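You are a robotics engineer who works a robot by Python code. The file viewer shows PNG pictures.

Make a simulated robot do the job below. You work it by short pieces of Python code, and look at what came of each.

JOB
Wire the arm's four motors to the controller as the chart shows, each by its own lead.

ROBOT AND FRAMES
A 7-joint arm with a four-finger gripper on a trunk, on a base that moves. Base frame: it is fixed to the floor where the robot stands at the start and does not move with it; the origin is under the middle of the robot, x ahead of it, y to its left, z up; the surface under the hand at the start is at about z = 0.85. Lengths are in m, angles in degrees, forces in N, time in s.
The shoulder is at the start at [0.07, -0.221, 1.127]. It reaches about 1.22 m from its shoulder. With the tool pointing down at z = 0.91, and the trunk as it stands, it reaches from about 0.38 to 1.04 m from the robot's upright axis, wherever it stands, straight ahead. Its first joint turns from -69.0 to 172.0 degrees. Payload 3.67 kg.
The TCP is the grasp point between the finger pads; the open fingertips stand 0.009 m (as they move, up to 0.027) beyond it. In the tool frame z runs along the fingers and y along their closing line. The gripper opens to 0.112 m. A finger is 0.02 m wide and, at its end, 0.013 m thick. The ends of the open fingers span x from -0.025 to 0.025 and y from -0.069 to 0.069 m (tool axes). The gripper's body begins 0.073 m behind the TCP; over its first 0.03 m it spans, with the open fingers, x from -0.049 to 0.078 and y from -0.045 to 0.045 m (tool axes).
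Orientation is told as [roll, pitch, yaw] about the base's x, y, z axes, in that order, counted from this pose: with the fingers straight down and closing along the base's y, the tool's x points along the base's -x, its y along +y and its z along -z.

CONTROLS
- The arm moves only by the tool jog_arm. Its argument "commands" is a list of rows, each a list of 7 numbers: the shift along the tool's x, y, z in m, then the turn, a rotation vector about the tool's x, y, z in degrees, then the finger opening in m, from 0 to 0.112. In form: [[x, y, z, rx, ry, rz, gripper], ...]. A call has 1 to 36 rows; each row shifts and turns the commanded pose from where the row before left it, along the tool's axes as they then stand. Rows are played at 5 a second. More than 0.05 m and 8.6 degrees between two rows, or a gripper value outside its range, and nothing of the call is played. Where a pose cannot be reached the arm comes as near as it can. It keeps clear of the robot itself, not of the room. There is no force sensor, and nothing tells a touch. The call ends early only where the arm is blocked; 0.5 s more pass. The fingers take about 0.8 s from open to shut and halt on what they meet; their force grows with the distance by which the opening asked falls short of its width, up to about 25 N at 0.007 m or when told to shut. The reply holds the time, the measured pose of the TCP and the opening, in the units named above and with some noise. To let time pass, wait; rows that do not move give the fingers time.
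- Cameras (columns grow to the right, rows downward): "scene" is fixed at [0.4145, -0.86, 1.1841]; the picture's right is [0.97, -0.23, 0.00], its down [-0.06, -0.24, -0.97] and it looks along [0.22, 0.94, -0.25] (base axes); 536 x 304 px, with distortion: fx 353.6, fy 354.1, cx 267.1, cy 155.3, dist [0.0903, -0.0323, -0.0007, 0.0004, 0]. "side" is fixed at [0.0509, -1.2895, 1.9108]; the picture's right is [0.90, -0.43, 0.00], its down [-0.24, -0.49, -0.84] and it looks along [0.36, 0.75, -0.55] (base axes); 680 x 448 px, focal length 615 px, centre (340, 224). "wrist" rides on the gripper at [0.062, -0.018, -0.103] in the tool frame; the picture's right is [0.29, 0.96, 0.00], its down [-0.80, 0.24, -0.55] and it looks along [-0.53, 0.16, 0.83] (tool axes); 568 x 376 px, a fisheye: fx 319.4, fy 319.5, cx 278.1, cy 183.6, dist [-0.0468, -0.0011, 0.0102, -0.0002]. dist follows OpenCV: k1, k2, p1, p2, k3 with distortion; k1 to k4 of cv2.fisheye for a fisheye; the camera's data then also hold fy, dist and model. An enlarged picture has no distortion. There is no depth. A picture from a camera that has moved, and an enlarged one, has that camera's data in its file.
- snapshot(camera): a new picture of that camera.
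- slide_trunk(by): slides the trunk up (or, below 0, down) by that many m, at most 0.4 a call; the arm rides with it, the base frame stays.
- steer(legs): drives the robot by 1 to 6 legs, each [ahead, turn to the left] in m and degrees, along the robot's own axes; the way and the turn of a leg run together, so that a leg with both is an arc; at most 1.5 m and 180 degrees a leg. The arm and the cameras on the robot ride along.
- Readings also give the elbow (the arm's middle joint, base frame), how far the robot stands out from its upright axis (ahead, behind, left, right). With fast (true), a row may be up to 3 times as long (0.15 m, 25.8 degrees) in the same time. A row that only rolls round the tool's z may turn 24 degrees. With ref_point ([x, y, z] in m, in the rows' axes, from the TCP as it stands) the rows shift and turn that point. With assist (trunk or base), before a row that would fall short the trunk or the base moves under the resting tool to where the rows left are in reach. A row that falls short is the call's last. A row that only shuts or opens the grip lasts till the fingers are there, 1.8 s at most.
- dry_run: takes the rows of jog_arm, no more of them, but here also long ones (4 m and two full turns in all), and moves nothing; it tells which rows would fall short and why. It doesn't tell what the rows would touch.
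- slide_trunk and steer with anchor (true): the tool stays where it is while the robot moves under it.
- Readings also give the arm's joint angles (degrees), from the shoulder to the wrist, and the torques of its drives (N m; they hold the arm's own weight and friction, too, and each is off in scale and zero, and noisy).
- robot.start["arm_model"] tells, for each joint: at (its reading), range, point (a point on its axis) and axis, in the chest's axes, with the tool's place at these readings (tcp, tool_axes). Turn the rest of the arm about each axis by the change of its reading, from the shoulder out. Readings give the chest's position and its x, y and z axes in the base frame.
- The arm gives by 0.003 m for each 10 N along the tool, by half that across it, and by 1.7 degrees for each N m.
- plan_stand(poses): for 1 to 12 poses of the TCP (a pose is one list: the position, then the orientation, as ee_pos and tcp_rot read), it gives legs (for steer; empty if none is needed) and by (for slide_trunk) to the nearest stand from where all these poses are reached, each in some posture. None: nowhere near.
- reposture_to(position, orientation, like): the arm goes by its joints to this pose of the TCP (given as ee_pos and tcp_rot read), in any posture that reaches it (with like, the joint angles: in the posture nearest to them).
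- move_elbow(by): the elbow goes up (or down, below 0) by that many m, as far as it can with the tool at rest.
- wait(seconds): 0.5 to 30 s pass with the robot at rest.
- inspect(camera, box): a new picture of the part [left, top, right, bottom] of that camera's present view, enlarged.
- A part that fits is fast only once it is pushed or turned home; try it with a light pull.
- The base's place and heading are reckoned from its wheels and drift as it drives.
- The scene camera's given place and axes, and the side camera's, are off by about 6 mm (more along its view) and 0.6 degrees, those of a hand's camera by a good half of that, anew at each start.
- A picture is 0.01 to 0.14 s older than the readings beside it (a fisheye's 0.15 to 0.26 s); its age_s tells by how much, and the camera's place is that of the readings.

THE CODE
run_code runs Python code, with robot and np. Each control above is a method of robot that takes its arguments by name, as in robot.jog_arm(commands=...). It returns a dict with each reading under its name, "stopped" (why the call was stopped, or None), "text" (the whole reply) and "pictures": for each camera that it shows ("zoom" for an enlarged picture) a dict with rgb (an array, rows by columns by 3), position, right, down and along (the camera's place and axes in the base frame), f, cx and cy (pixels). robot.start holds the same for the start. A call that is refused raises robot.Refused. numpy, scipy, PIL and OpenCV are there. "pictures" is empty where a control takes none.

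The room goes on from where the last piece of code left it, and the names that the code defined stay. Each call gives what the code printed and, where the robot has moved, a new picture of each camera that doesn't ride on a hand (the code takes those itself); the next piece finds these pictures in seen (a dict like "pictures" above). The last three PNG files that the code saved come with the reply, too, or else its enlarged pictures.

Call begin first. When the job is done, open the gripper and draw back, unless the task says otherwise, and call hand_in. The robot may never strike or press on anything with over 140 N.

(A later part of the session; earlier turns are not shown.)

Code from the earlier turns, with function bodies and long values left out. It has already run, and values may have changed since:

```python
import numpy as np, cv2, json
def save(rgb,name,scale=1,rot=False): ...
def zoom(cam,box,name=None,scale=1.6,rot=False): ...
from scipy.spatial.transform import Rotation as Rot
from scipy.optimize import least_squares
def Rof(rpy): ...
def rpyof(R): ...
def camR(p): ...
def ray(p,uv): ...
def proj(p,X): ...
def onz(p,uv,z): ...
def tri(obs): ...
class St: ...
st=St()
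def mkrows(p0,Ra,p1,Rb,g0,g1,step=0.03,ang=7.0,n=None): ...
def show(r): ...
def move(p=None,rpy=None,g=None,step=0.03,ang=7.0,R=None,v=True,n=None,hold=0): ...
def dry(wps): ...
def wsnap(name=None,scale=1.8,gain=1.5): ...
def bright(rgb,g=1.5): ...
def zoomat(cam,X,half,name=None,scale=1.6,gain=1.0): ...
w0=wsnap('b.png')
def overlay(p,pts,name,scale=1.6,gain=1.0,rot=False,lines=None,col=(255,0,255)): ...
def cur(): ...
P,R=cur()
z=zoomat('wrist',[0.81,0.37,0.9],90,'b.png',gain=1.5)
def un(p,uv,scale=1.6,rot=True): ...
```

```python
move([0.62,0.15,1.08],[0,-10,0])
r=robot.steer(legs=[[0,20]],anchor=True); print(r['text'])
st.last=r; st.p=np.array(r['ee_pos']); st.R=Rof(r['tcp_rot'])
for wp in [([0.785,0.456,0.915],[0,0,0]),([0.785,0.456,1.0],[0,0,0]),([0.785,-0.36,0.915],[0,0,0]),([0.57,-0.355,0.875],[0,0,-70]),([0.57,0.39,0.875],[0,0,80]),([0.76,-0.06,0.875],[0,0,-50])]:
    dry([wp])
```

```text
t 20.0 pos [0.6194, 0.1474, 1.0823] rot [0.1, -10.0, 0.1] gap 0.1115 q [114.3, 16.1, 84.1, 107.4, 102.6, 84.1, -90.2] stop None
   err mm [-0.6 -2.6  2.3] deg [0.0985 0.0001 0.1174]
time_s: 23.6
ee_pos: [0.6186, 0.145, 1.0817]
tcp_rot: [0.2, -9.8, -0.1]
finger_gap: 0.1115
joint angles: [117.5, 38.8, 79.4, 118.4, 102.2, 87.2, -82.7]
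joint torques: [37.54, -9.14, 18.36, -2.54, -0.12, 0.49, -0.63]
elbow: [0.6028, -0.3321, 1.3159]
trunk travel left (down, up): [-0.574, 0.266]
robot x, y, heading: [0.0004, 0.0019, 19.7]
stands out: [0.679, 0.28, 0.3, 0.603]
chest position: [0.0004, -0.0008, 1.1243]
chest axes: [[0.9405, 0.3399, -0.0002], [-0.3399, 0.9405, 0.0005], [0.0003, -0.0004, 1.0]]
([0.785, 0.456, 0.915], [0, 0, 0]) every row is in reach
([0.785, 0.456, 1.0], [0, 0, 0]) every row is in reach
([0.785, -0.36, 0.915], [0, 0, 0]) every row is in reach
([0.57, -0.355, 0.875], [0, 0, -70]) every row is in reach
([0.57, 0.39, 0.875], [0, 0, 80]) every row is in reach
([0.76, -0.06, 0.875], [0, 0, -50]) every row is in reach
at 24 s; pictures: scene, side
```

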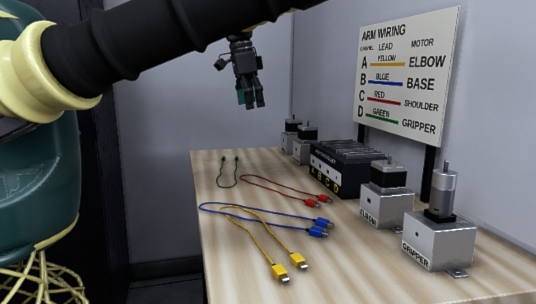

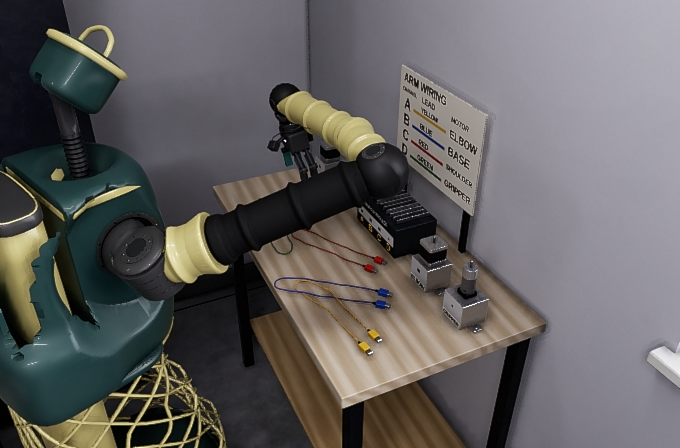

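```python
SOCK=dict(BASE=np.array([0.807,0.456,0.898]),SHOULDER=np.array([0.807,0.292,0.898]),A=np.array([0.805,0.135,0.898]),B=np.array([0.805,0.09,0.898]),C=np.array([0.805,0.045,0.898]),D=np.array([0.805,0.0,0.898]),ELBOW=np.array([0.806,-0.202,0.898]),GRIPPER=np.array([0.806,-0.353,0.898]))
CAM=np.array([0.062,-0.018,-0.103])
def viewpose(Sx,rpy,d,dirt=(-0.6,0.08,0.79)):
    R=Rof(rpy); pt=CAM+d*np.array(dirt); return Sx-R@pt
move(viewpose(np.array([0.805,0.07,0.898]),[0,-20,0],0.26),[0,-20,0],hold=3)
w=wsnap('a.png')
z=zoomat('wrist',[0.805,0.07,0.898],120,'b.png',gain=1.3)
overlay(z,list(SOCK.values()),'b.png',gain=1.3,rot=True)
```

```text
t 25.6 pos [0.6816, 0.0687, 0.9621] rot [0.0, -20.0, 0.2] gap 0.1115 q [112.1, 47.7, 69.7, 124.6, 79.9, 80.6, -83.4] stop None
   err mm [-0.046   1.5     0.0254] deg [ 0.  -0.   0.2]
at 26 s; pictures: scene, side, a.png, b.png
```

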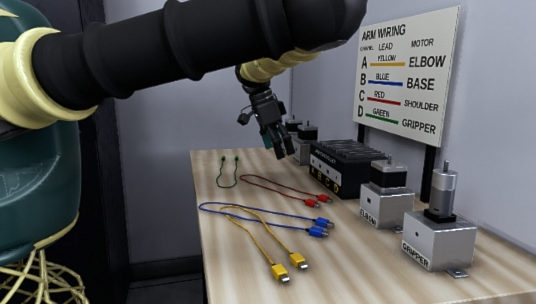

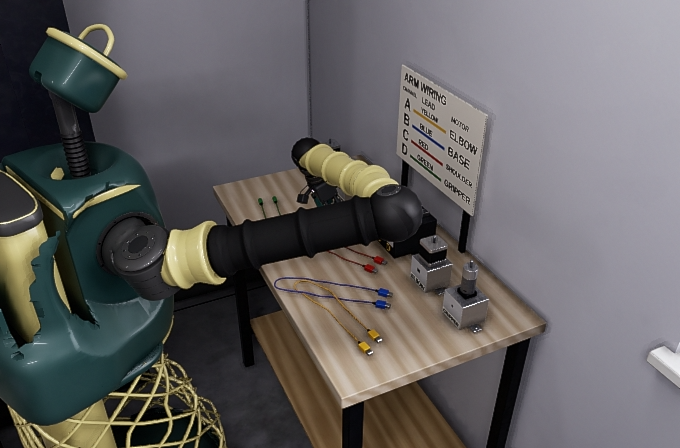

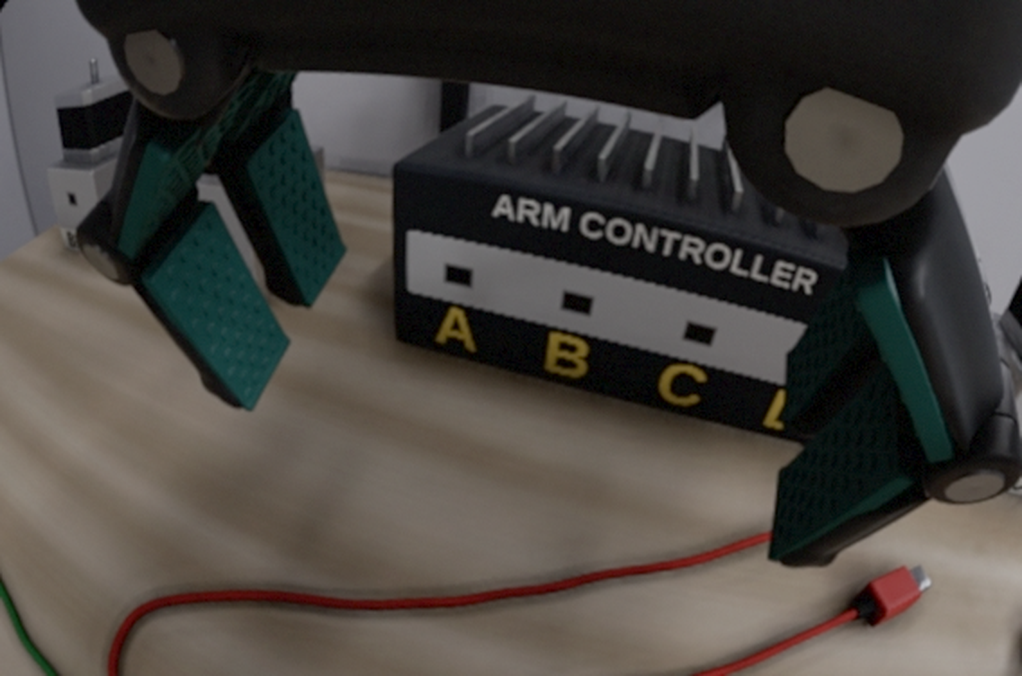

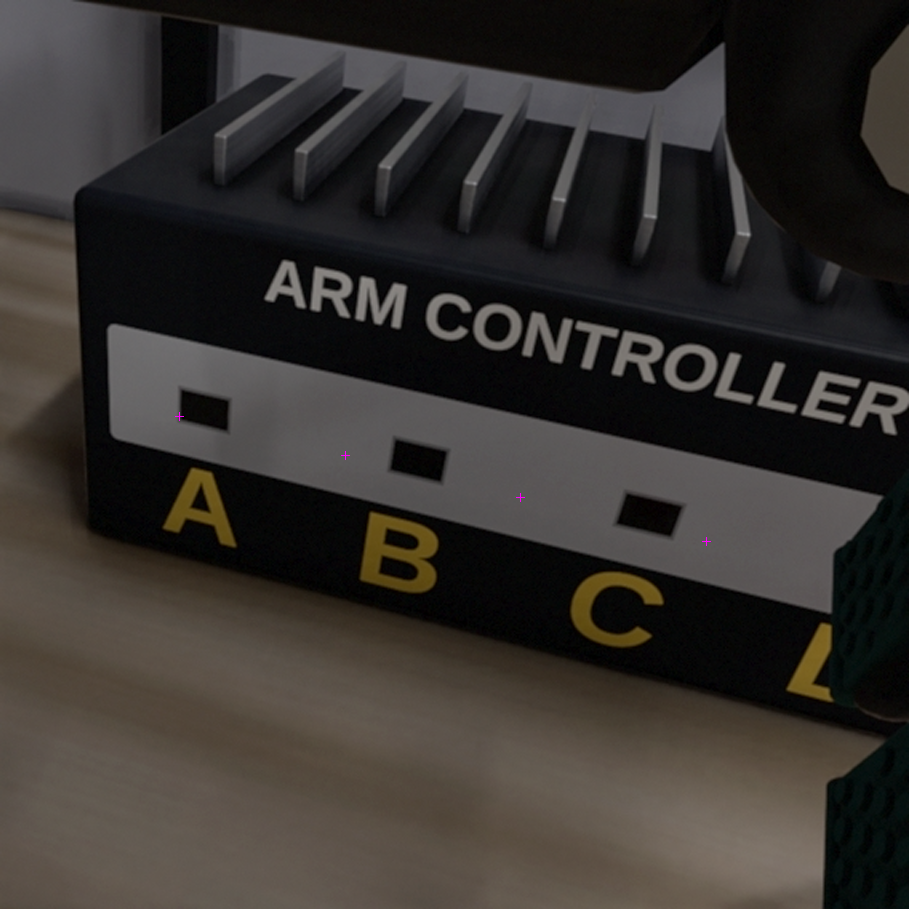

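```python
def show(r):
    print('t',r['time_s'],'pos',r['ee_pos'],'rot',r['tcp_rot'],'gap',r['finger_gap'],'q',r['joint angles'],'elb',r['elbow'],'stop',r['stopped'])
for k,y in dict(A=0.129,B=0.072,C=0.015,D=-0.042).items(): SOCK[k][1]=y; SOCK[k][2]=0.9
def findsock(z,X,rad=0.012):
    g=cv2.GaussianBlur(z['rgb'].astype(np.float32).mean(2),(0,0),0.8)
    c=proj(z,X)[0]; s=z['f']/np.linalg.norm(X-z['position'])
    H,W=g.shape; yy,xx=np.mgrid[:H,:W]
    m=(xx-c[0])**2+(yy-c[1])**2<(rad*s)**2
    if m.sum()<20: return None
    lo=np.percentile(g[m],3); hi=np.percentile(g[m],75)
    th=lo+0.35*(hi-lo)
    n,lab,stt,cen=cv2.connectedComponentsWithStats((g<th).astype(np.uint8))
    best=None
    for i in range(1,n):
        a=stt[i,4]/s**2*1e6
        if a<8 or a>170: continue
        x,y,w_,h_=stt[i,:4]
        if x==0 or y==0 or x+w_>=W or y+h_>=H: continue
        d=np.linalg.norm(cen[i]-c)/s
        if d<rad and (best is None or d<best[0]): best=(d,i,a)
    if best is None: return None
    i=best[1]
    cnt=max(cv2.findContours((lab==i).astype(np.uint8),cv2.RETR_EXTERNAL,cv2.CHAIN_APPROX_NONE)[0],key=len)[:,0]
    return dict(uv=cen[i],area=best[2],cnt=cnt)
OBS=[]
def look(names,tag=''):
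    r=st.last; out=[]
    w=robot.snapshot(camera='wrist')['pictures']['wrist']
    for k in names:
        u,v=proj(w,SOCK[k])[0]
        if not(50<u<518 and 50<v<326): continue
        z=robot.inspect(camera='wrist',box=[int(u-47),int(v-47),int(u+47),int(v+47)])['pictures']['zoom']
        f=findsock(z,SOCK[k])
        if f is None: continue
        OBS.append(dict(k=k,z=z,uv=f['uv'],cnt=f['cnt'],area=f['area'],P=np.array(r['ee_pos']),R=Rof(r['tcp_rot']),q=r['joint angles']))
        out.append((k,round(f['area'],1)))
    print('   seen',out)
look('ABCD')
print(st.last['elbow'])
r=robot.move_elbow(by=0.15); show(r); st.last=r
```

```text
seen [('A', np.float64(102.6)), ('B', np.float64(105.6)), ('C', np.float64(119.2)), ('D', np.float64(14.4))]
[0.5932, -0.4046, 1.2579]
t 27.1 pos [0.6807, 0.0694, 0.9629] rot [0.0, -20.1, 0.0] gap 0.1115 q [133.0, 37.7, 44.4, 124.6, 88.2, 61.4, -81.3] elb [0.5519, -0.3546, 1.3956] stop None
at 27 s; pictures: scene, side, 077_zoom.png, 078_zoom.png, 079_zoom.png
```

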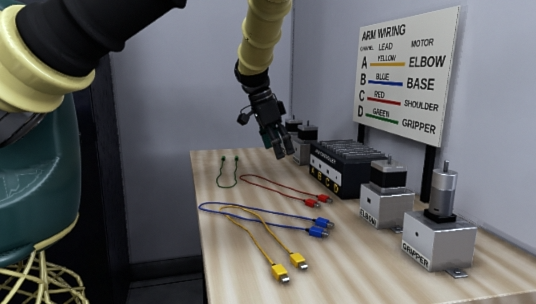

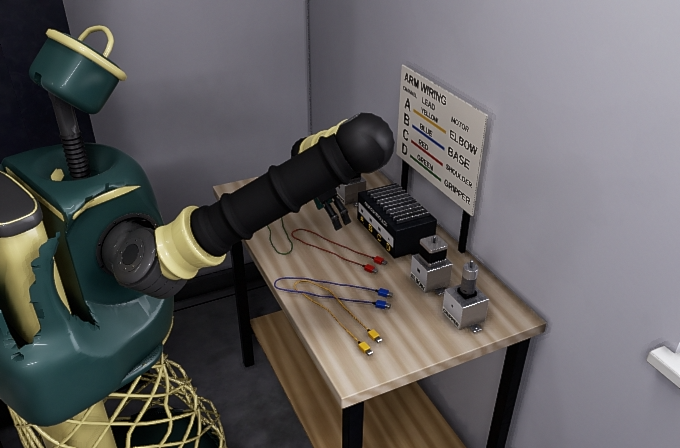

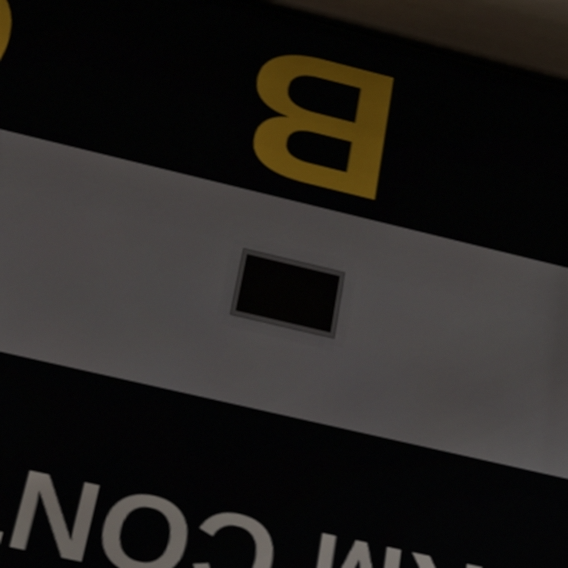

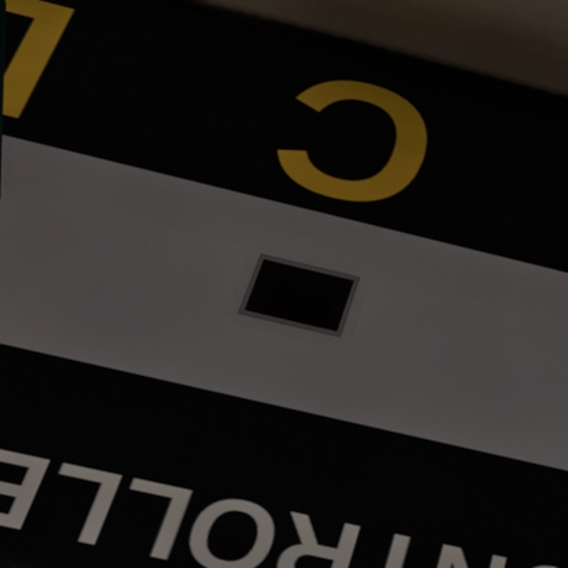

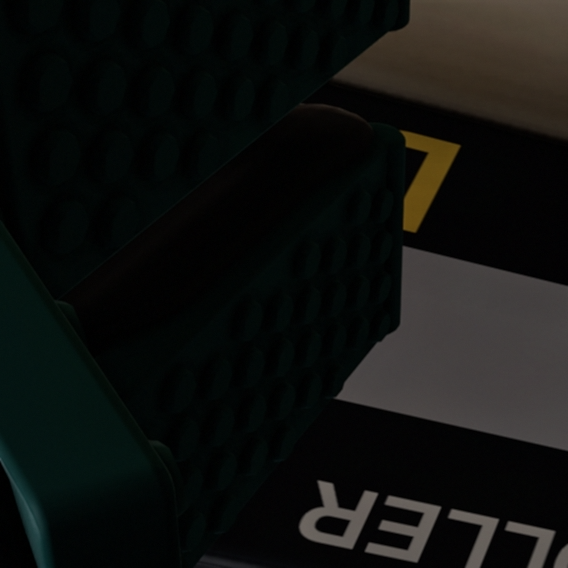

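```python
OBS=[o for o in OBS if o['k']!='D']
def look(names,tag=''):
    r=st.last; out=[]
    w=robot.snapshot(camera='wrist')['pictures']['wrist']
    for k in names:
        u,v=proj(w,SOCK[k])[0]
        if not(160<u<355 and 50<v<290) or (u<185 and v>240): continue
        z=robot.inspect(camera='wrist',box=[int(u-47),int(v-47),int(u+47),int(v+47)])['pictures']['zoom']
        f=findsock(z,SOCK[k])
        if f is None: continue
        OBS.append(dict(k=k,z=z,uv=f['uv'],cnt=f['cnt'],area=f['area'],P=np.array(r['ee_pos']),R=Rof(r['tcp_rot']),q=r['joint angles']))
        out.append((k,round(float(f['area']),1)))
    print('   seen',out,'elb',r['elbow'],'P',r['ee_pos'])
def settle(t=0.5):
    st.last=robot.wait(seconds=t); return st.last
ALL=list(SOCK)
def survey(Sx,lst):
    for rpy,d,*dt in lst:
        p=viewpose(np.array(Sx),rpy,d,*dt)
        assert p[2]>0.925 and p[0]<0.745,p
        r=move(p,rpy,v=False,hold=2); 
        if r['stopped']: return
        settle(); look(ALL)
survey([0.805,0.044,0.9],[([0,0,0],0.24),([0,-35,0],0.30),([0,-10,30],0.24),([0,-10,-35],0.24),([0,-15,0],0.2)])
survey([0.805,0.11,0.9],[([0,-15,0],0.2),([0,0,0],0.22),([0,-25,20],0.25)])
survey([0.805,-0.02,0.9],[([0,-15,0],0.2),([0,0,0],0.22),([0,-25,-25],0.25)])
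save(np.hstack([cv2.resize(o['z']['rgb'],(140,140)) for o in OBS[-8:]]),'a.png')
```

```text
seen [('A', 76.7), ('B', 76.2), ('C', 82.5)] elb [0.559, -0.3826, 1.3622] P [0.7235, 0.0435, 0.987]
   seen [('A', 114.6), ('B', 115.0), ('C', 122.9)] elb [0.5474, -0.3432, 1.4109] P [0.6317, 0.0391, 0.94]
   seen [('A', 67.7), ('B', 72.6), ('C', 83.9)] elb [0.5241, -0.4354, 1.3794] P [0.7221, -0.0042, 0.9703]
   seen [('B', 85.8), ('C', 84.2)] elb [0.5486, -0.2613, 1.4438] P [0.7257, 0.0995, 0.9703]
   seen [('B', 98.2), ('C', 109.3)] elb [0.5451, -0.3304, 1.4197] P [0.7345, 0.0479, 0.9365]
   seen [('A', 100.4), ('B', 114.1)] elb [0.5624, -0.2684, 1.4164] P [0.7342, 0.1125, 0.9346]
   seen [('A', 78.3), ('B', 88.0)] elb [0.5786, -0.2952, 1.3932] P [0.7339, 0.1109, 0.9693]
   seen [('A', 98.6), ('B', 115.1)] elb [0.532, -0.351, 1.4222] P [0.6912, 0.0697, 0.9488]
   seen [('C', 98.7), ('D', 30.7)] elb [0.5244, -0.3969, 1.4065] P [0.7341, -0.018, 0.9379]
   seen [('C', 76.9), ('D', 23.8)] elb [0.5321, -0.4097, 1.3914] P [0.7343, -0.0197, 0.9709]
   seen [('C', 109.0), ('D', 31.1)] elb [0.518, -0.27, 1.4778] P [0.6943, 0.0311, 0.9474]
at 51 s; pictures: scene, side, a.png
```

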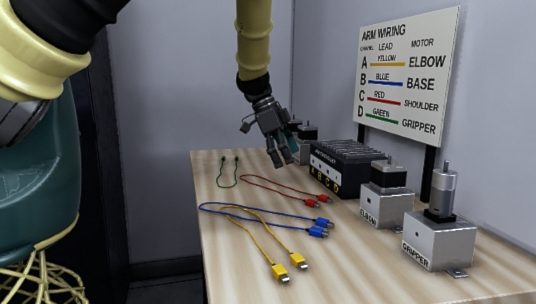

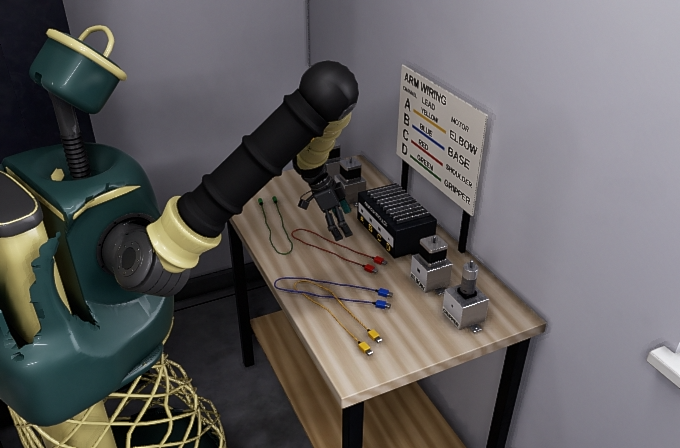

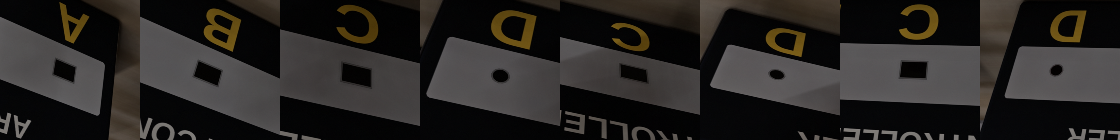

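```python
L=[([0,0,0],0.225),([0,-15,0],0.2),([0,-25,-22],0.25),([0,-25,22],0.25),([0,-10,0],0.25)]
for k in ['ELBOW','GRIPPER']: survey(SOCK[k],L)
move([0.68,0.0,1.0],[0,-10,0])
for k in ['SHOULDER','BASE']: survey(SOCK[k],L)
def toolcam(z,P,R):
    # nominal camera in tool frame
    return R.T@(z['position']-P), R.T@camR(z)
c=[toolcam(o['z'],o['P'],o['R']) for o in OBS]
print(np.mean([a for a,b in c],0),np.std([a for a,b in c],0))
for k in ALL:
    X,e=tri([(o['z'],o['uv']) for o in OBS if o['k']==k]); print(k,X,np.round(np.array(e)*1000,1))
```

```text
seen [('ELBOW', 81.4)] elb [0.4377, -0.5439, 1.3594] P [0.7301, -0.1994, 0.9736]
   seen [('ELBOW', 104.6)] elb [0.4279, -0.5585, 1.3521] P [0.735, -0.1992, 0.9357]
   seen [('ELBOW', 109.5)] elb [0.4471, -0.4975, 1.4025] P [0.6967, -0.1588, 0.9448]
   seen [('ELBOW', 101.8)] elb [0.3323, -0.6637, 1.0505] P [0.6961, -0.2479, 0.9457]
   seen [('ELBOW', 93.7)] elb [0.4084, -0.6055, 1.2685] P [0.7029, -0.2041, 0.9756]
   seen [] elb [0.36, -0.6561, 1.1533] P [0.7331, -0.3525, 0.9704]
   seen [] elb [0.3224, -0.6679, 1.0842] P [0.7362, -0.3492, 0.9361]
   seen [('GRIPPER', 30.2)] elb [0.3341, -0.6672, 1.1017] P [0.694, -0.3086, 0.9448]
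   seen [] elb [0.23, -0.6713, 0.9661] P [0.6944, -0.3992, 0.9457]
   seen [] elb [0.3192, -0.6707, 1.0867] P [0.7031, -0.3537, 0.9739]
t 76.6 pos [0.6805, 0.0016, 0.9985] rot [-0.4, -10.2, 0.2] gap 0.1115 q [133.4, 49.2, 49.3, 123.1, 99.7, 70.8, -96.2] elb [0.528, -0.4437, 1.3555] stop None
   err mm [ 0.5  1.6 -1.5] deg [-0.3935 -0.2007  0.1299]
   seen [('SHOULDER', 82.0)] elb [0.6221, -0.1517, 1.3277] P [0.7323, 0.295, 0.9705]
   seen [('SHOULDER', 104.5)] elb [0.6075, -0.1309, 1.3523] P [0.7355, 0.2965, 0.9356]
   seen [('SHOULDER', 110.7)] elb [0.5688, -0.0447, 1.3905] P [0.6922, 0.3357, 0.9468]
   seen [('SHOULDER', 101.8)] elb [0.5882, -0.1997, 1.3924] P [0.6961, 0.2457, 0.946]
   seen [('SHOULDER', 95.0)] elb [0.5931, -0.1447, 1.3813] P [0.7021, 0.2905, 0.9746]
   seen [('BASE', 83.0)] elb [0.5961, 0.0077, 1.2993] P [0.732, 0.4562, 0.971]
   seen [('BASE', 105.3)] elb [0.5795, 0.0196, 1.3204] P [0.7361, 0.4593, 0.9366]
   seen [('BASE', 111.5)] elb [0.5174, 0.1039, 1.3408] P [0.6937, 0.5013, 0.9466]
   seen [('BASE', 103.2)] elb [0.5732, -0.0427, 1.3839] P [0.6953, 0.4111, 0.9448]
   seen [('BASE', 95.3)] elb [0.5722, 0.0081, 1.3467] P [0.7025, 0.455, 0.9754]
[ 0.063  -0.0183 -0.1028] [0.0007 0.001  0.0008]
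BASE [0.81   0.4542 0.8992] [0.5 1.4 0.8 0.8 0.6]
SHOULDER [0.809  0.2943 0.9   ] [0.7 0.5 1.  1.7 0.3]
A [0.8093 0.1295 0.8996] [0.6 2.2 1.1 1.  0.3 1.2 1.8]
B [0.8083 0.0721 0.9001] [0.5 1.7 1.2 1.3 1.  2.1 1.1 1.9 2.3]
C [0.8065 0.0161 0.9008] [1.6 1.1 1.1 2.7 0.4 0.2 2.6 1.5 1.4]
D [ 0.8066 -0.0398  0.9006] [1.1 0.5 1.3]
ELBOW [ 0.8085 -0.2056  0.8997] [0.4 0.5 0.7 1.3 1.2]
GRIPPER [ 1.4175 -0.5836  0.5792] [0.]
at 100 s; pictures: scene, side, 213_zoom.png, 217_zoom.png, 221_zoom.png
```

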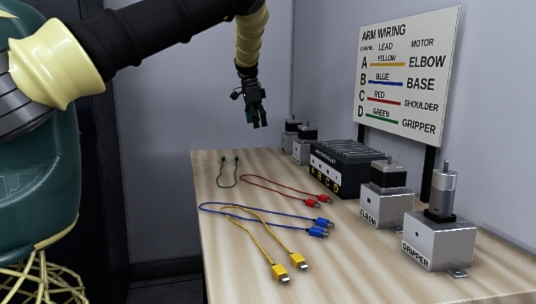

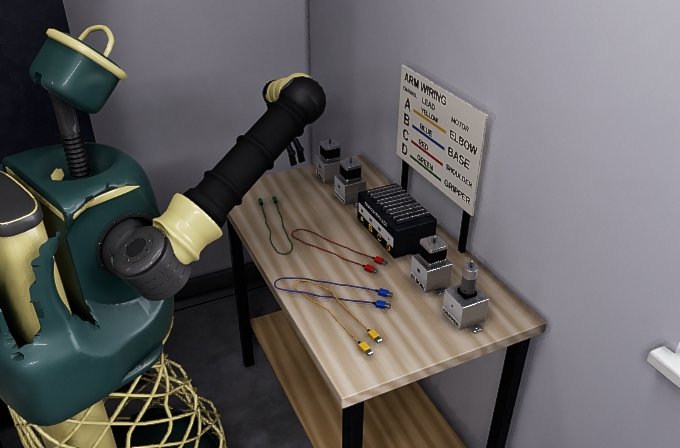

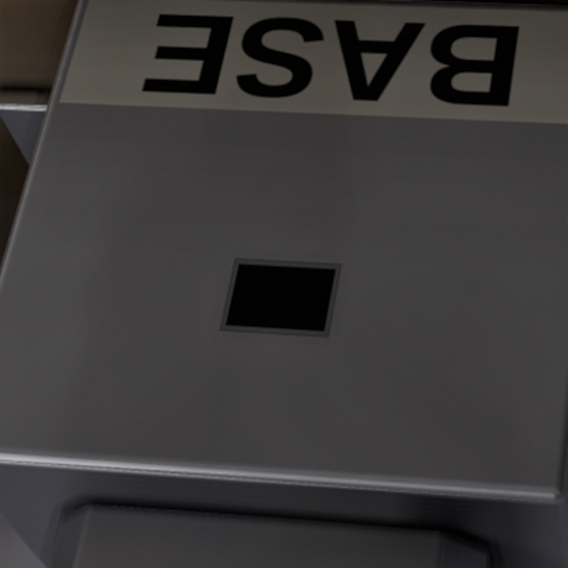

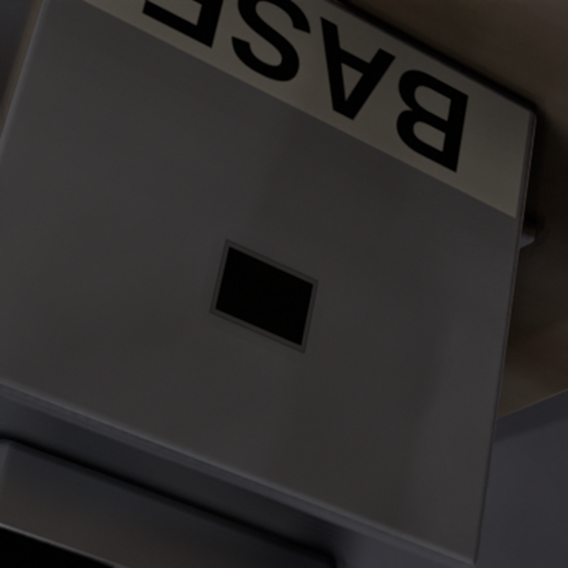

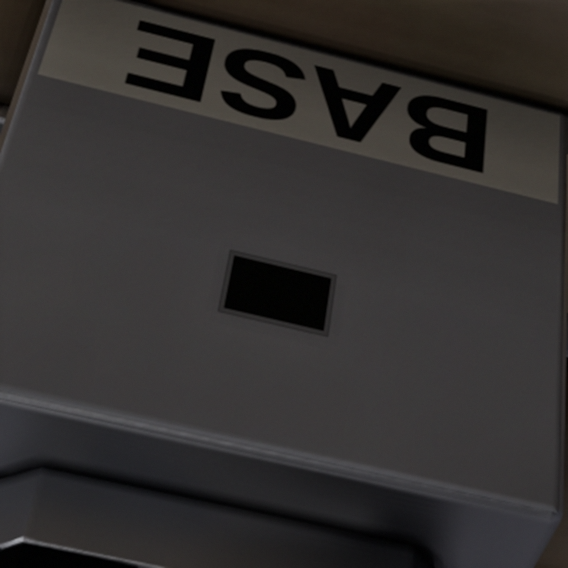

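```python
def fitBA(obs,src,prior=True,verbose=True):
    ks=sorted(set(o['k'] for o in obs)); 
    c=[toolcam(o['z'],o['P'],o['R']) for o in obs]
    t0=np.mean([a for a,b in c],0); Rc0=Rot.from_matrix([b for a,b in c]).mean().as_matrix()
    def pose(o):
        if src=='cam': return o['z']['position'],Rot.from_matrix(camR(o['z'])).as_matrix()
        return o['P']+o['R']@t0,o['R']@Rc0
    PS=[pose(o) for o in obs]
    def res(x):
        dR=Rot.from_rotvec(x[3:6]).as_matrix(); out=[]
        for o,(p,Rm) in zip(obs,PS):
            X=x[6+3*ks.index(o['k']):][:3]; z=o['z']
            c=(Rm@dR).T@(X-p-Rm@x[:3]); d=np.array([(o['uv'][0]-z['cx'])/z['f'],(o['uv'][1]-z['cy'])/z['f']])
            out+=list((c[:2]-d*c[2])*1000)
        return np.array(out+list(x[:3]*1000/3.5*0.3)+list(np.degrees(x[3:6])/0.35*0.3))
    x0=np.concatenate([np.zeros(6)]+[SOCK[k] for k in ks])
    s=least_squares(res,x0,x_scale=1e-3)
    if verbose:
        print(src,'rms',np.sqrt(np.mean(s.fun[:-6]**2)),'dt mm',s.x[:3]*1000,'dr',np.degrees(s.x[3:6]))
        for i,k in enumerate(ks): print('  ',k,s.x[6+3*i:9+3*i])
    return s,ks
ob=[o for o in OBS if o['k']!='GRIPPER']
s1,ks=fitBA(ob,'cam'); s2,_=fitBA(ob,'ee')
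print(np.round(s1.fun[:-6].reshape(-1,2).T,2))
print(np.round(np.array([a for a,b in c])*1000,1)[::3])
```

```text
cam rms 0.5259075629072704 dt mm [0.0824 0.4993 8.6856] dr [-0.4504  0.5073  0.4323]
   A [0.8095 0.1313 0.9006]
   B [0.8088 0.0752 0.9006]
   BASE [0.8098 0.4574 0.9002]
   C [0.8077 0.0195 0.9009]
   D [ 0.8066 -0.036   0.9015]
   ELBOW [ 0.8084 -0.2024  0.9007]
   SHOULDER [0.8087 0.2973 0.9011]
ee rms 0.519949723759317 dt mm [2.0016 1.2903 8.1683] dr [-0.6079  0.0525 -0.3421]
   A [0.8094 0.1317 0.9017]
   B [0.8097 0.0761 0.9017]
   BASE [0.8108 0.4583 0.9019]
   C [0.8107 0.0202 0.9012]
   D [ 0.8111 -0.0361  0.9015]
   ELBOW [ 0.8096 -0.2015  0.9019]
   SHOULDER [0.8106 0.2979 0.9019]
[[ 0.09 -0.12 -0.19 -0.11 -0.19 -0.13 -0.78 -0.75 -0.69  0.25  0.3   0.77  0.61  0.22 -0.58 -0.79  0.09 -0.23  0.24  0.15  0.37  0.54 -0.58 -0.67
   0.16  0.34  1.    0.49 -0.19 -0.18 -0.79  0.35  0.73 -0.47 -0.07  0.16  0.91 -0.32  0.64 -0.95  0.37  0.16 -0.21]
 [ 0.2   0.24  0.41  1.1   1.13  1.03 -0.39 -0.1   0.3  -0.17 -0.23 -0.15 -1.08 -1.09  0.46  0.37  0.43  0.38 -1.05 -1.06 -0.09  0.07 -0.64 -0.3
  -0.37 -0.34  0.04  0.52  0.24  0.51 -0.75 -0.52  0.74  0.32  0.03  0.41 -0.49 -0.08 -0.26 -0.38  0.01  0.11  0.47]]
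[[  62.5  -18.9 -102.9]
 [  63.6  -18.2 -101.9]
 [  62.1  -17.8 -102.7]
 [  63.3  -17.5 -102.1]
 [  61.9  -20.2 -103.4]
 [  63.6  -18.1 -103.7]
 [  61.8  -17.  -104. ]
 [  62.9  -19.9 -103.3]
 [  63.9  -17.3 -102.2]
 [  63.2  -20.  -102.2]
 [  63.1  -19.3 -104.1]
 [  61.4  -18.3 -103.3]
 [  63.5  -19.4 -102.7]
 [  63.4  -18.5 -104.3]
 [  63.   -19.4 -104.1]]
at 100 s; pictures: none, as the robot has not moved
```

```python
for i,k in enumerate(ks): SOCK[k]=(s1.x[6+3*i:9+3*i]+s2.x[6+3*i:9+3*i])/2
print(SOCK)
p0=viewpose(SOCK['SHOULDER'],[0,0,0],0.22); 
move(p0,[0,0,0],hold=2)
T=[]
for d in [(0,0,0),(0,0,0),(0,1,0),(0,2,0),(0,3,0),(0,2,0),(0,1,0),(0,0,0),(0,0,1),(0,0,2),(0,0,1),(0,0,0),(1,0,0),(2,0,0),(0,0,0),(0,0,20),(0,0,0),(0,20,0),(0,0,0)]:
    r=move(p0+np.array(d)/1000,v=False,hold=1); r=settle()
    z=zoomat('wrist',SOCK['SHOULDER'],47); f=findsock(z,SOCK['SHOULDER'])
    dd=np.array([(f['uv'][0]-z['cx'])/z['f'],(f['uv'][1]-z['cy'])/z['f'],1])
    if not T: Rc=camR(z); pc=z['position']
    dw=Rc@dd; X=pc+dw*(0.81-pc[0])/dw[0]
    T.append(X)
    print(d,'vis dy,dz',np.round((T[0]-X)[1:]*1000,2),'ee',np.round((r['ee_pos']-p0)*1000,1),r['tcp_rot'],'cam',np.round((z['position']-pc)*1000,1),r['joint angles'])
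save(z['rgb'],'a.png')
```

```text
{'BASE': array([0.8103, 0.4578, 0.901 ]), 'SHOULDER': array([0.8096, 0.2976, 0.9015]), 'A': array([0.8094, 0.1315, 0.9012]), 'B': array([0.8093, 0.0756, 0.9012]), 'C': array([0.8092, 0.0198, 0.901 ]), 'D': array([ 0.8088, -0.036 ,  0.9015]), 'ELBOW': array([ 0.809 , -0.202 ,  0.9013]), 'GRIPPER': array([ 0.806, -0.353,  0.898])}
t 101.6 pos [0.7382, 0.3003, 0.971] rot [0.2, -0.2, 0.5] gap 0.1115 q [117.8, 16.5, 57.2, 87.9, 119.3, 69.2, -102.4] elb [0.6124, -0.1409, 1.3445] stop None
   err mm [-1.4321  2.2933 -1.2908] deg [ 0.2009 -0.1991  0.5003]
(0, 0, 0) vis dy,dz [0. 0.] ee [-1.3  1.9 -1.1] [0.2, -0.2, 0.5] cam [0. 0. 0.] [117.8, 16.4, 57.2, 87.9, 119.3, 69.2, -102.4]
(0, 0, 0) vis dy,dz [ 0.09 -0.04] ee [-1.4  2.  -1.2] [0.2, -0.2, 0.5] cam [0.  0.1 0. ] [117.8, 16.4, 57.2, 87.9, 119.3, 69.2, -102.4]
(0, 1, 0) vis dy,dz [ 0.15 -1.24] ee [-1.3  2.4 -1. ] [0.2, -0.2, 0.5] cam [-1.1  0.4 -1.8] [117.8, 16.4, 57.2, 88.0, 119.3, 69.2, -102.3]
(0, 2, 0) vis dy,dz [ 1.73 -1.75] ee [-1.2  3.6 -1.6] [0.2, -0.2, 0.5] cam [-2.6  1.9 -2.3] [117.8, 16.3, 57.3, 87.8, 119.3, 69.2, -102.3]
(0, 3, 0) vis dy,dz [ 2.62 -0.29] ee [-1.7  4.4 -0.3] [0.2, -0.2, 0.5] cam [-1.8  3.  -1.4] [117.7, 16.2, 57.3, 87.7, 119.3, 69.3, -102.4]
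(0, 2, 0) vis dy,dz [ 1.32 -0.46] ee [-1.   3.4 -1.4] [0.2, -0.2, 0.5] cam [-1.5 -0.2 -0.9] [117.8, 16.3, 57.3, 87.8, 119.3, 69.2, -102.4]
(0, 1, 0) vis dy,dz [ 1.15 -0.36] ee [-0.7  3.3 -1.7] [0.2, -0.2, 0.5] cam [-1.2 -0.2 -1.1] [117.7, 16.3, 57.3, 87.8, 119.3, 69.2, -102.4]
(0, 0, 0) vis dy,dz [-0.09 -0.59] ee [-0.8  1.  -1.7] [0.2, -0.2, 0.5] cam [-1.3 -2.5 -1.6] [117.8, 16.5, 57.3, 87.9, 119.2, 69.2, -102.3]
(0, 0, 1) vis dy,dz [-0.37  0.67] ee [-1.1  0.9 -0.7] [0.2, -0.2, 0.5] cam [-1.6 -1.5 -0.8] [117.8, 16.5, 57.3, 87.9, 119.3, 69.3, -102.4]
(0, 0, 2) vis dy,dz [-0.4   1.63] ee [-0.9  2.8 -0.3] [0.2, -0.2, 0.5] cam [-0.8 -1.2  1.2] [117.9, 16.5, 57.3, 87.9, 119.3, 69.3, -102.4]
(0, 0, 1) vis dy,dz [-0.43  1.61] ee [-0.9  2.9 -0.3] [0.2, -0.2, 0.5] cam [-0.8 -1.2  1.2] [117.9, 16.5, 57.3, 87.9, 119.3, 69.3, -102.4]
(0, 0, 0) vis dy,dz [-0.47 -1.09] ee [-0.4  1.2 -1.3] [0.2, -0.2, 0.5] cam [-1.8 -1.7 -1.5] [117.8, 16.5, 57.3, 88.0, 119.2, 69.2, -102.3]
(1, 0, 0) vis dy,dz [-1.06  0.33] ee [ 0.3  1.3 -0.8] [0.2, -0.2, 0.5] cam [-0.2 -1.4 -2.2] [117.7, 16.5, 57.3, 87.9, 119.2, 69.2, -102.4]
(2, 0, 0) vis dy,dz [-1.65  1.67] ee [ 1.8  1.3 -1.5] [0.2, -0.2, 0.5] cam [ 2.3 -2.7 -2.3] [117.7, 16.6, 57.2, 87.8, 119.1, 69.3, -102.6]
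(0, 0, 0) vis dy,dz [-1.06 -0.74] ee [-1.   0.8 -0.7] [0.2, -0.2, 0.5] cam [-0.4 -2.1 -2.4] [117.7, 16.5, 57.3, 88.0, 119.1, 69.2, -102.4]
(0, 0, 20) vis dy,dz [-0.57 19.14] ee [-0.5  1.5 17.7] [0.2, -0.2, 0.5] cam [-1.4 -1.6 17.6] [118.7, 16.7, 58.1, 87.7, 119.9, 70.6, -102.7]
(0, 0, 0) vis dy,dz [-0.73 -1.02] ee [-2.2  0.5 -0.4] [0.2, -0.2, 0.5] cam [-1.4 -0.4 -0.5] [118.1, 16.4, 56.8, 88.1, 119.6, 68.9, -102.4]
(0, 20, 0) vis dy,dz [21.86 -3.48] ee [-2.9 23.5 -2.2] [0.2, -0.2, 0.5] cam [-2.5 20.  -1.8] [117.3, 14.2, 57.5, 85.8, 120.0, 69.4, -102.3]
(0, 0, 0) vis dy,dz [-0.38 -1.27] ee [-2.5  2.4 -1.5] [0.2, -0.2, 0.5] cam [-1.8 -1.5 -1.4] [117.9, 16.4, 57.1, 88.1, 119.4, 69.1, -102.3]
at 123 s; pictures: scene, side, a.png
```

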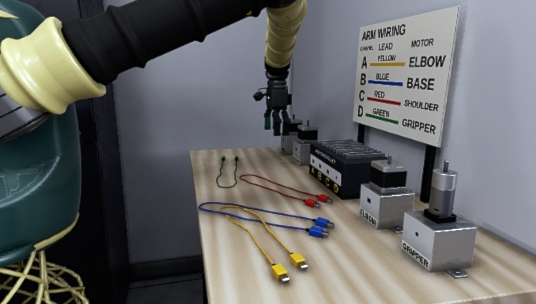

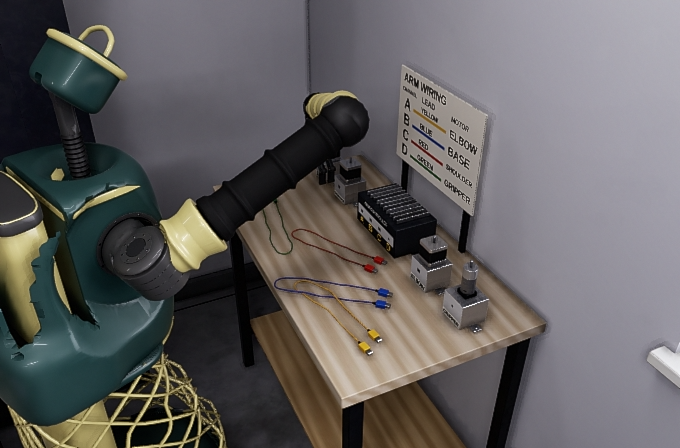

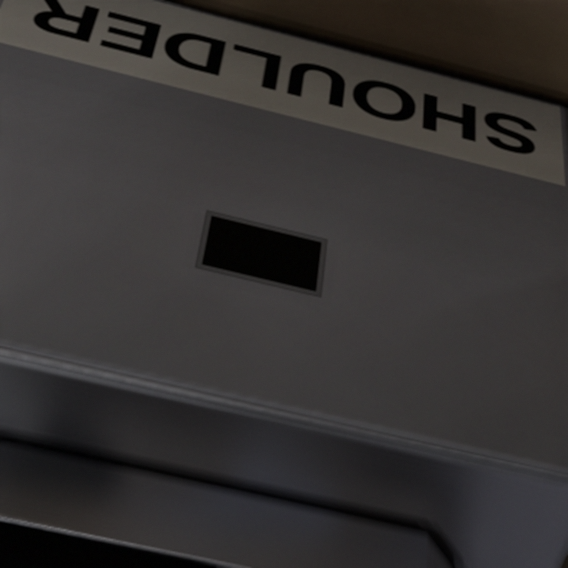

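```python
move([0.66,0.05,1.0],[0,0,0],v=False)
move([0.60,-0.30,0.97],[0,0,-65],hold=2); settle()
w=wsnap('a.png')
zy1=zoomat('wrist',[0.59,-0.34,0.857],80,'b.png',gain=1.2)
print(st.last['text'])
```

```text
t 129.8 pos [0.6035, -0.3006, 0.9708] rot [0.1, -0.1, -64.9] gap 0.1115 q [150.4, 97.5, 41.9, 131.4, 92.8, 103.3, -57.9] elb [0.3182, -0.6711, 1.0797] stop None
   err mm [ 3.5 -0.6  0.8] deg [-0.0483 -0.1329  0.1001]
time_s: 130.3
ee_pos: [0.6041, -0.2992, 0.9689]
tcp_rot: [0.1, -0.1, -64.9]
finger_gap: 0.1115
joint angles: [150.3, 97.5, 41.9, 131.4, 92.8, 103.3, -58.0]
joint torques: [12.65, -34.77, 17.52, 3.84, 0.14, 0.33, -0.53]
elbow: [0.3219, -0.6729, 1.0777]
trunk travel left (down, up): [-0.578, 0.262]
robot x, y, heading: [0.0004, 0.0019, 19.7]
stands out: [0.546, 0.28, 0.3, 0.828]
chest position: [0.0001, 0.0004, 1.1309]
chest axes: [[0.9406, 0.3396, -0.0001], [-0.3396, 0.9406, 0.0007], [0.0003, -0.0006, 1.0]]
at 130 s; pictures: scene, side, a.png, b.png
```

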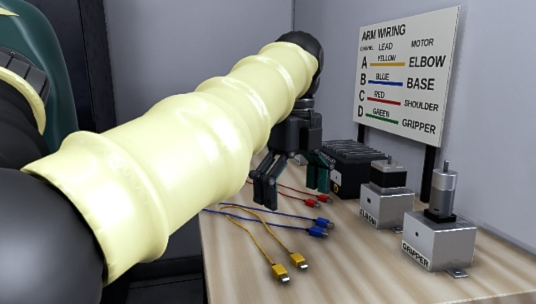

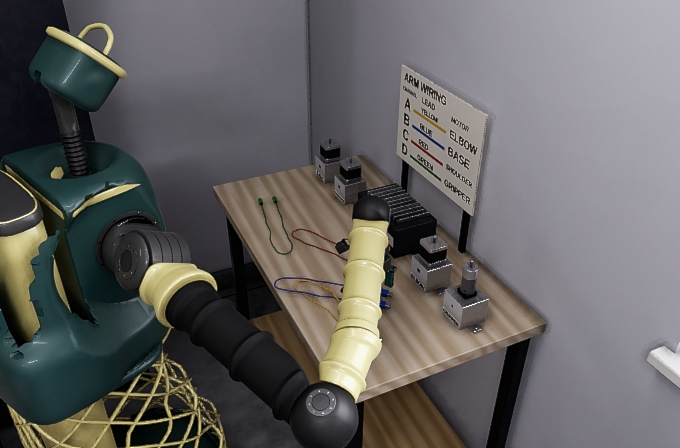

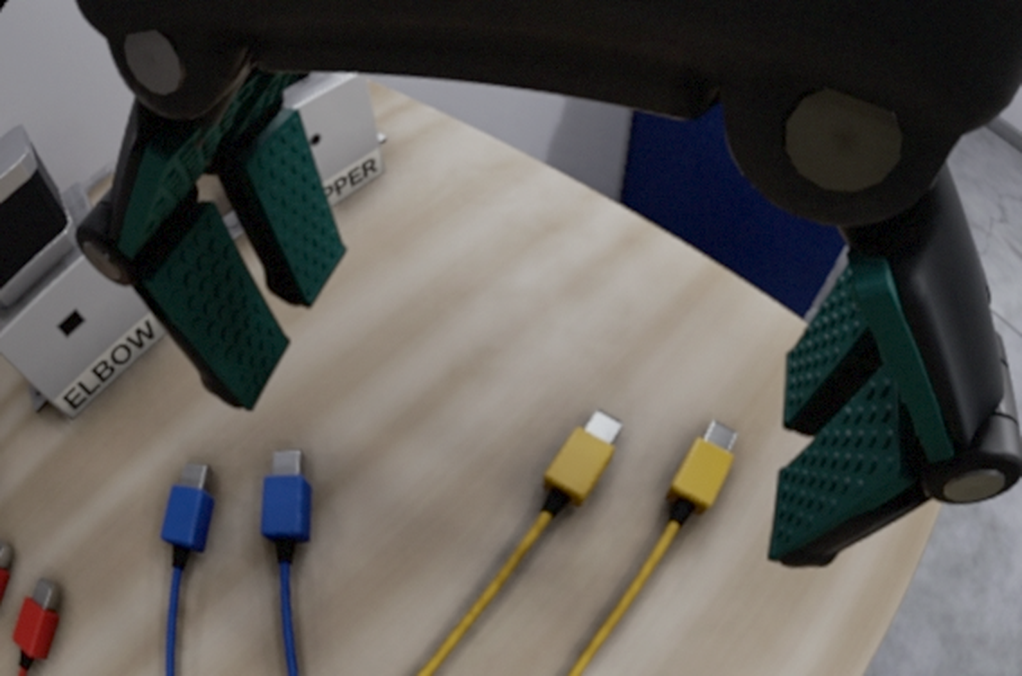

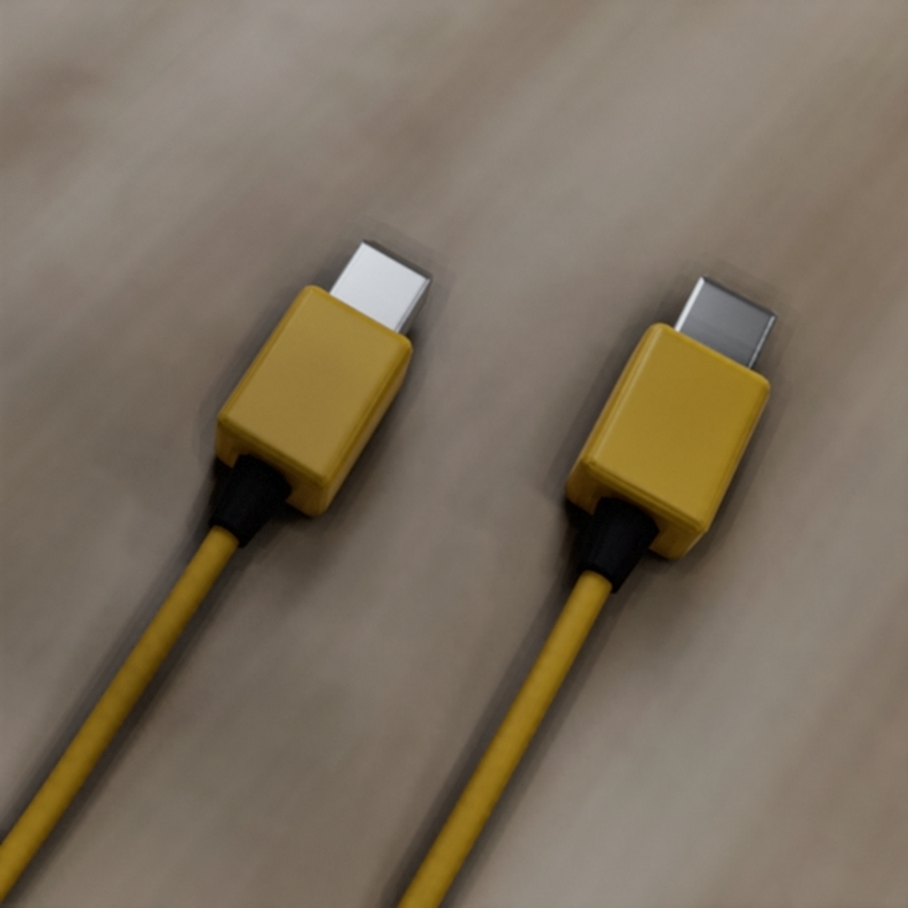

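```python
c=[toolcam(o['z'],o['P'],o['R']) for o in OBS]
T0=np.mean([a for a,b in c],0); RC0=Rot.from_matrix([b for a,b in c]).mean().as_matrix()
print(T0,RC0.T, np.degrees(np.std([Rot.from_matrix(RC0.T@b).as_rotvec() for a,b in c],0)))
T0=CAM.copy()*0.5+T0*0.5
def toolpose(z,P,R):
    Ra=Rot.from_matrix(camR(z)).as_matrix()@RC0.T
    Rm=Rot.from_matrix([Ra,R]).mean().as_matrix()
    return 0.55*P+0.45*(z['position']-Ra@T0),Rm
def fitBA2(obs):
    ks=sorted(set(o['k'] for o in obs)); PS=[toolpose(o['z'],o['P'],o['R']) for o in obs]
    def res(x):
        Rc=RC0@Rot.from_rotvec(x[3:6]).as_matrix(); t=T0+RC0@x[:3]; out=[]
        for o,(p,Rm) in zip(obs,PS):
            X=x[6+3*ks.index(o['k']):][:3]; z=o['z']
            c=(Rm@Rc).T@(X-p-Rm@t); d=np.array([(o['uv'][0]-z['cx'])/z['f'],(o['uv'][1]-z['cy'])/z['f']])
            out+=list((c[:2]-d*c[2])*1000)
        return np.array(out+list(x[:3]*1000/np.array([3,3,6])*0.6)+list(np.degrees(x[3:6])/0.35*0.6))
    s=least_squares(res,np.concatenate([np.zeros(6)]+[SOCK[k] for k in ks]),x_scale=1e-3)
    print('rms',np.sqrt(np.mean(s.fun[:-6]**2)),'dt mm',s.x[:3]*1000,'dr',np.degrees(s.x[3:6]))
    cov=np.linalg.inv(s.jac.T@s.jac)*0.5**2; print('sd',np.sqrt(np.diag(cov))[:3]*1000,np.degrees(np.sqrt(np.diag(cov))[3:6]))
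    for i,k in enumerate(ks): print('  ',k,s.x[6+3*i:9+3*i])
    return s,ks
s3,ks=fitBA2(ob)
HT=T0+RC0@s3.x[:3]; HR=RC0@Rot.from_rotvec(s3.x[3:6]).as_matrix(); print(HT)
def withpose(z,pos,Rm):
    q=dict(z); q['position']=np.array(pos); q['right'],q['down'],q['along']=Rm.T; return q
def intool(z): return withpose(z,HT,HR)
def fixw(z,r=None):
    r=r or st.last
    p,Rm=toolpose(z,np.array(r['ee_pos']),Rof(r['tcp_rot'])); q=withpose(z,p+Rm@HT,Rm@HR); q['tp']=p;q['tR']=Rm; return q
zy1=fixw(zy1)
def wzoom(X,half=47):
    w=fixw(robot.snapshot(camera='wrist')['pictures']['wrist']); u,v=proj(w,X)[0]
    u=min(max(u,half),568-half); v=min(max(v,half),376-half)
    return fixw(robot.inspect(camera='wrist',box=[int(u-half),int(v-half),int(u+half),int(v+half)])['pictures']['zoom'])
def pads(g,zt=0.027,z0=-0.005):
    return [[(x0,s*g/2,z0),(x0,s*g/2,zt),(x1,s*g/2,zt),(x1,s*g/2,z0)] for s in(-1,1) for x0,x1 in((-.025,-.005),(.005,.025))]
r=move(g=0.03,hold=4); r=settle()
P,R=cur(); zf=wzoom(P+R@[0,0,0.012],85)
overlay(intool(zf),None,'a.png',gain=1.6,rot=True,lines=pads(r['finger_gap']))
```

```text
[ 0.063  -0.0183 -0.1028] [[ 0.2878  0.9577  0.0002]
 [-0.7974  0.2397 -0.5538]
 [-0.5304  0.1592  0.8327]] [0.0696 0.0657 0.0692]
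rms 0.4089409120338643 dt mm [1.2351 0.9718 8.2912] dr [-0.4345  0.2233  0.0147]
sd [0.773  0.8079 0.9046] [0.1524 0.145  0.1604]
   A [0.8095 0.1315 0.901 ]
   B [0.8094 0.0756 0.9011]
   BASE [0.8104 0.4578 0.901 ]
   C [0.8093 0.0198 0.901 ]
   D [ 0.809  -0.036   0.9014]
   ELBOW [ 0.8091 -0.2019  0.9013]
   SHOULDER [0.8097 0.2976 0.9014]
[ 0.0577 -0.0154 -0.0965]
t 132.7 pos [0.6034, -0.3003, 0.9682] rot [0.1, 0.0, -64.9] gap 0.0305 q [150.3, 97.5, 41.9, 131.5, 92.8, 103.2, -57.9] elb [0.3175, -0.6726, 1.0798] stop None
   err mm [ 3.4 -0.3 -1.8] deg [ 0.0423 -0.0906  0.1   ]
at 133 s; pictures: scene, side, a.png
```

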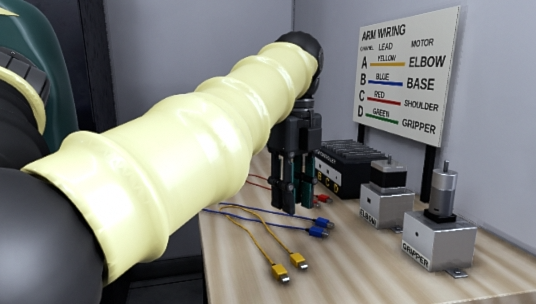

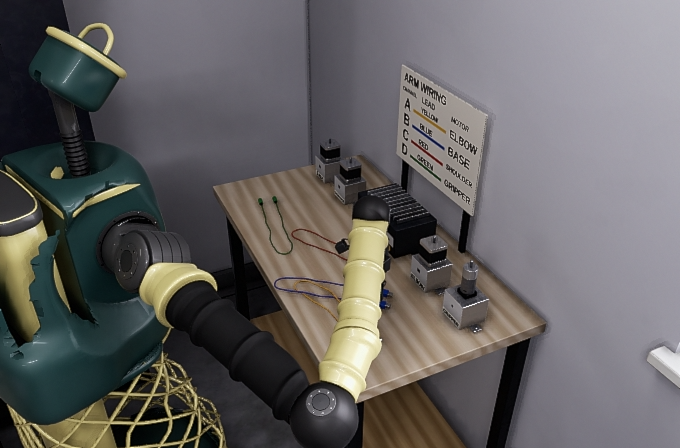

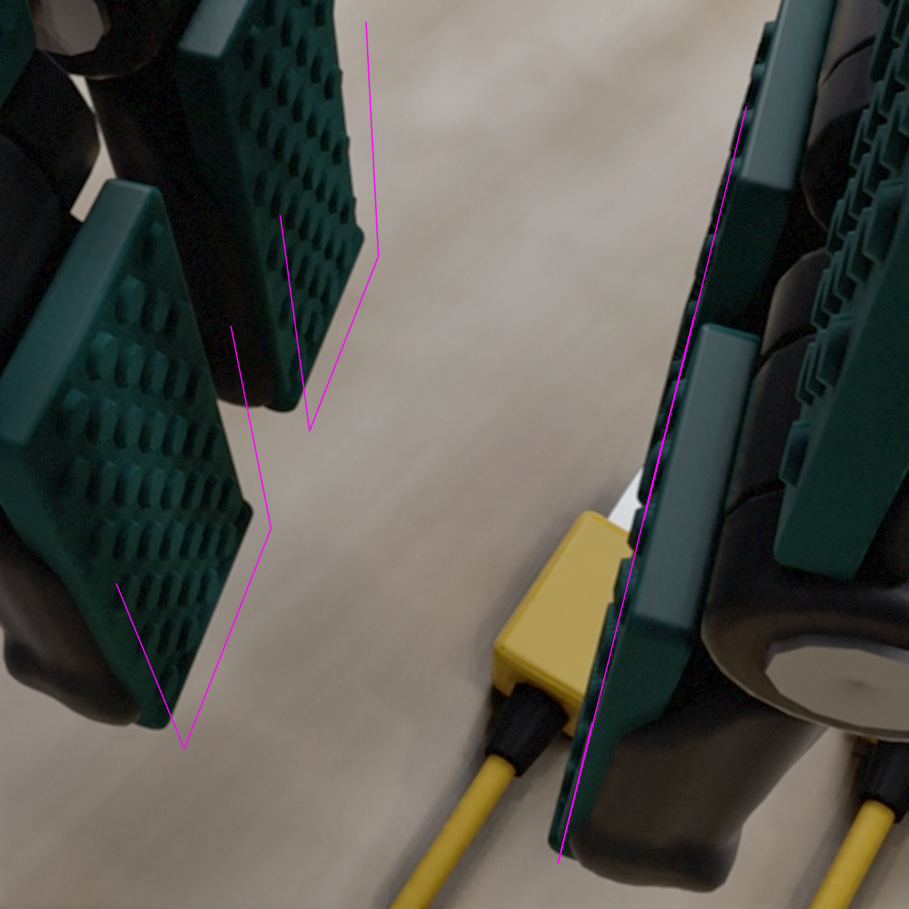

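```python
FP=[(zf,0.0305,[((0.025,1),(165,731)),((0.005,1),(253,510)),((-0.005,1),(293,414)),((-0.025,1),(365,236)),((0.025,-1),(548,850))])]
r=move(g=0.010,hold=4,v=False); r=settle(); g10=r['finger_gap']
P,R=cur(); zf10=wzoom(P+R@[0,0,0.022],60)
overlay(intool(zf10),None,'a.png',gain=1.6,rot=True,lines=pads(r['finger_gap']))
r=move(g=0.112,hold=5,v=False); r=settle(); g112=r['finger_gap']
P,R=cur(); zfl=wzoom(P+R@[0,0.056,0.009],60)
overlay(intool(zfl),None,'b.png',gain=1.6,rot=True,lines=pads(r['finger_gap'],0.009))
zfr=wzoom(P+R@[0,-0.056,0.009],70)
overlay(intool(zfr),None,'c.png',gain=1.6,rot=True,lines=pads(r['finger_gap'],0.009))
print(g10,g112)
```

```text
0.009 0.1116
at 138 s; pictures: scene, side, a.png, b.png, c.png
```

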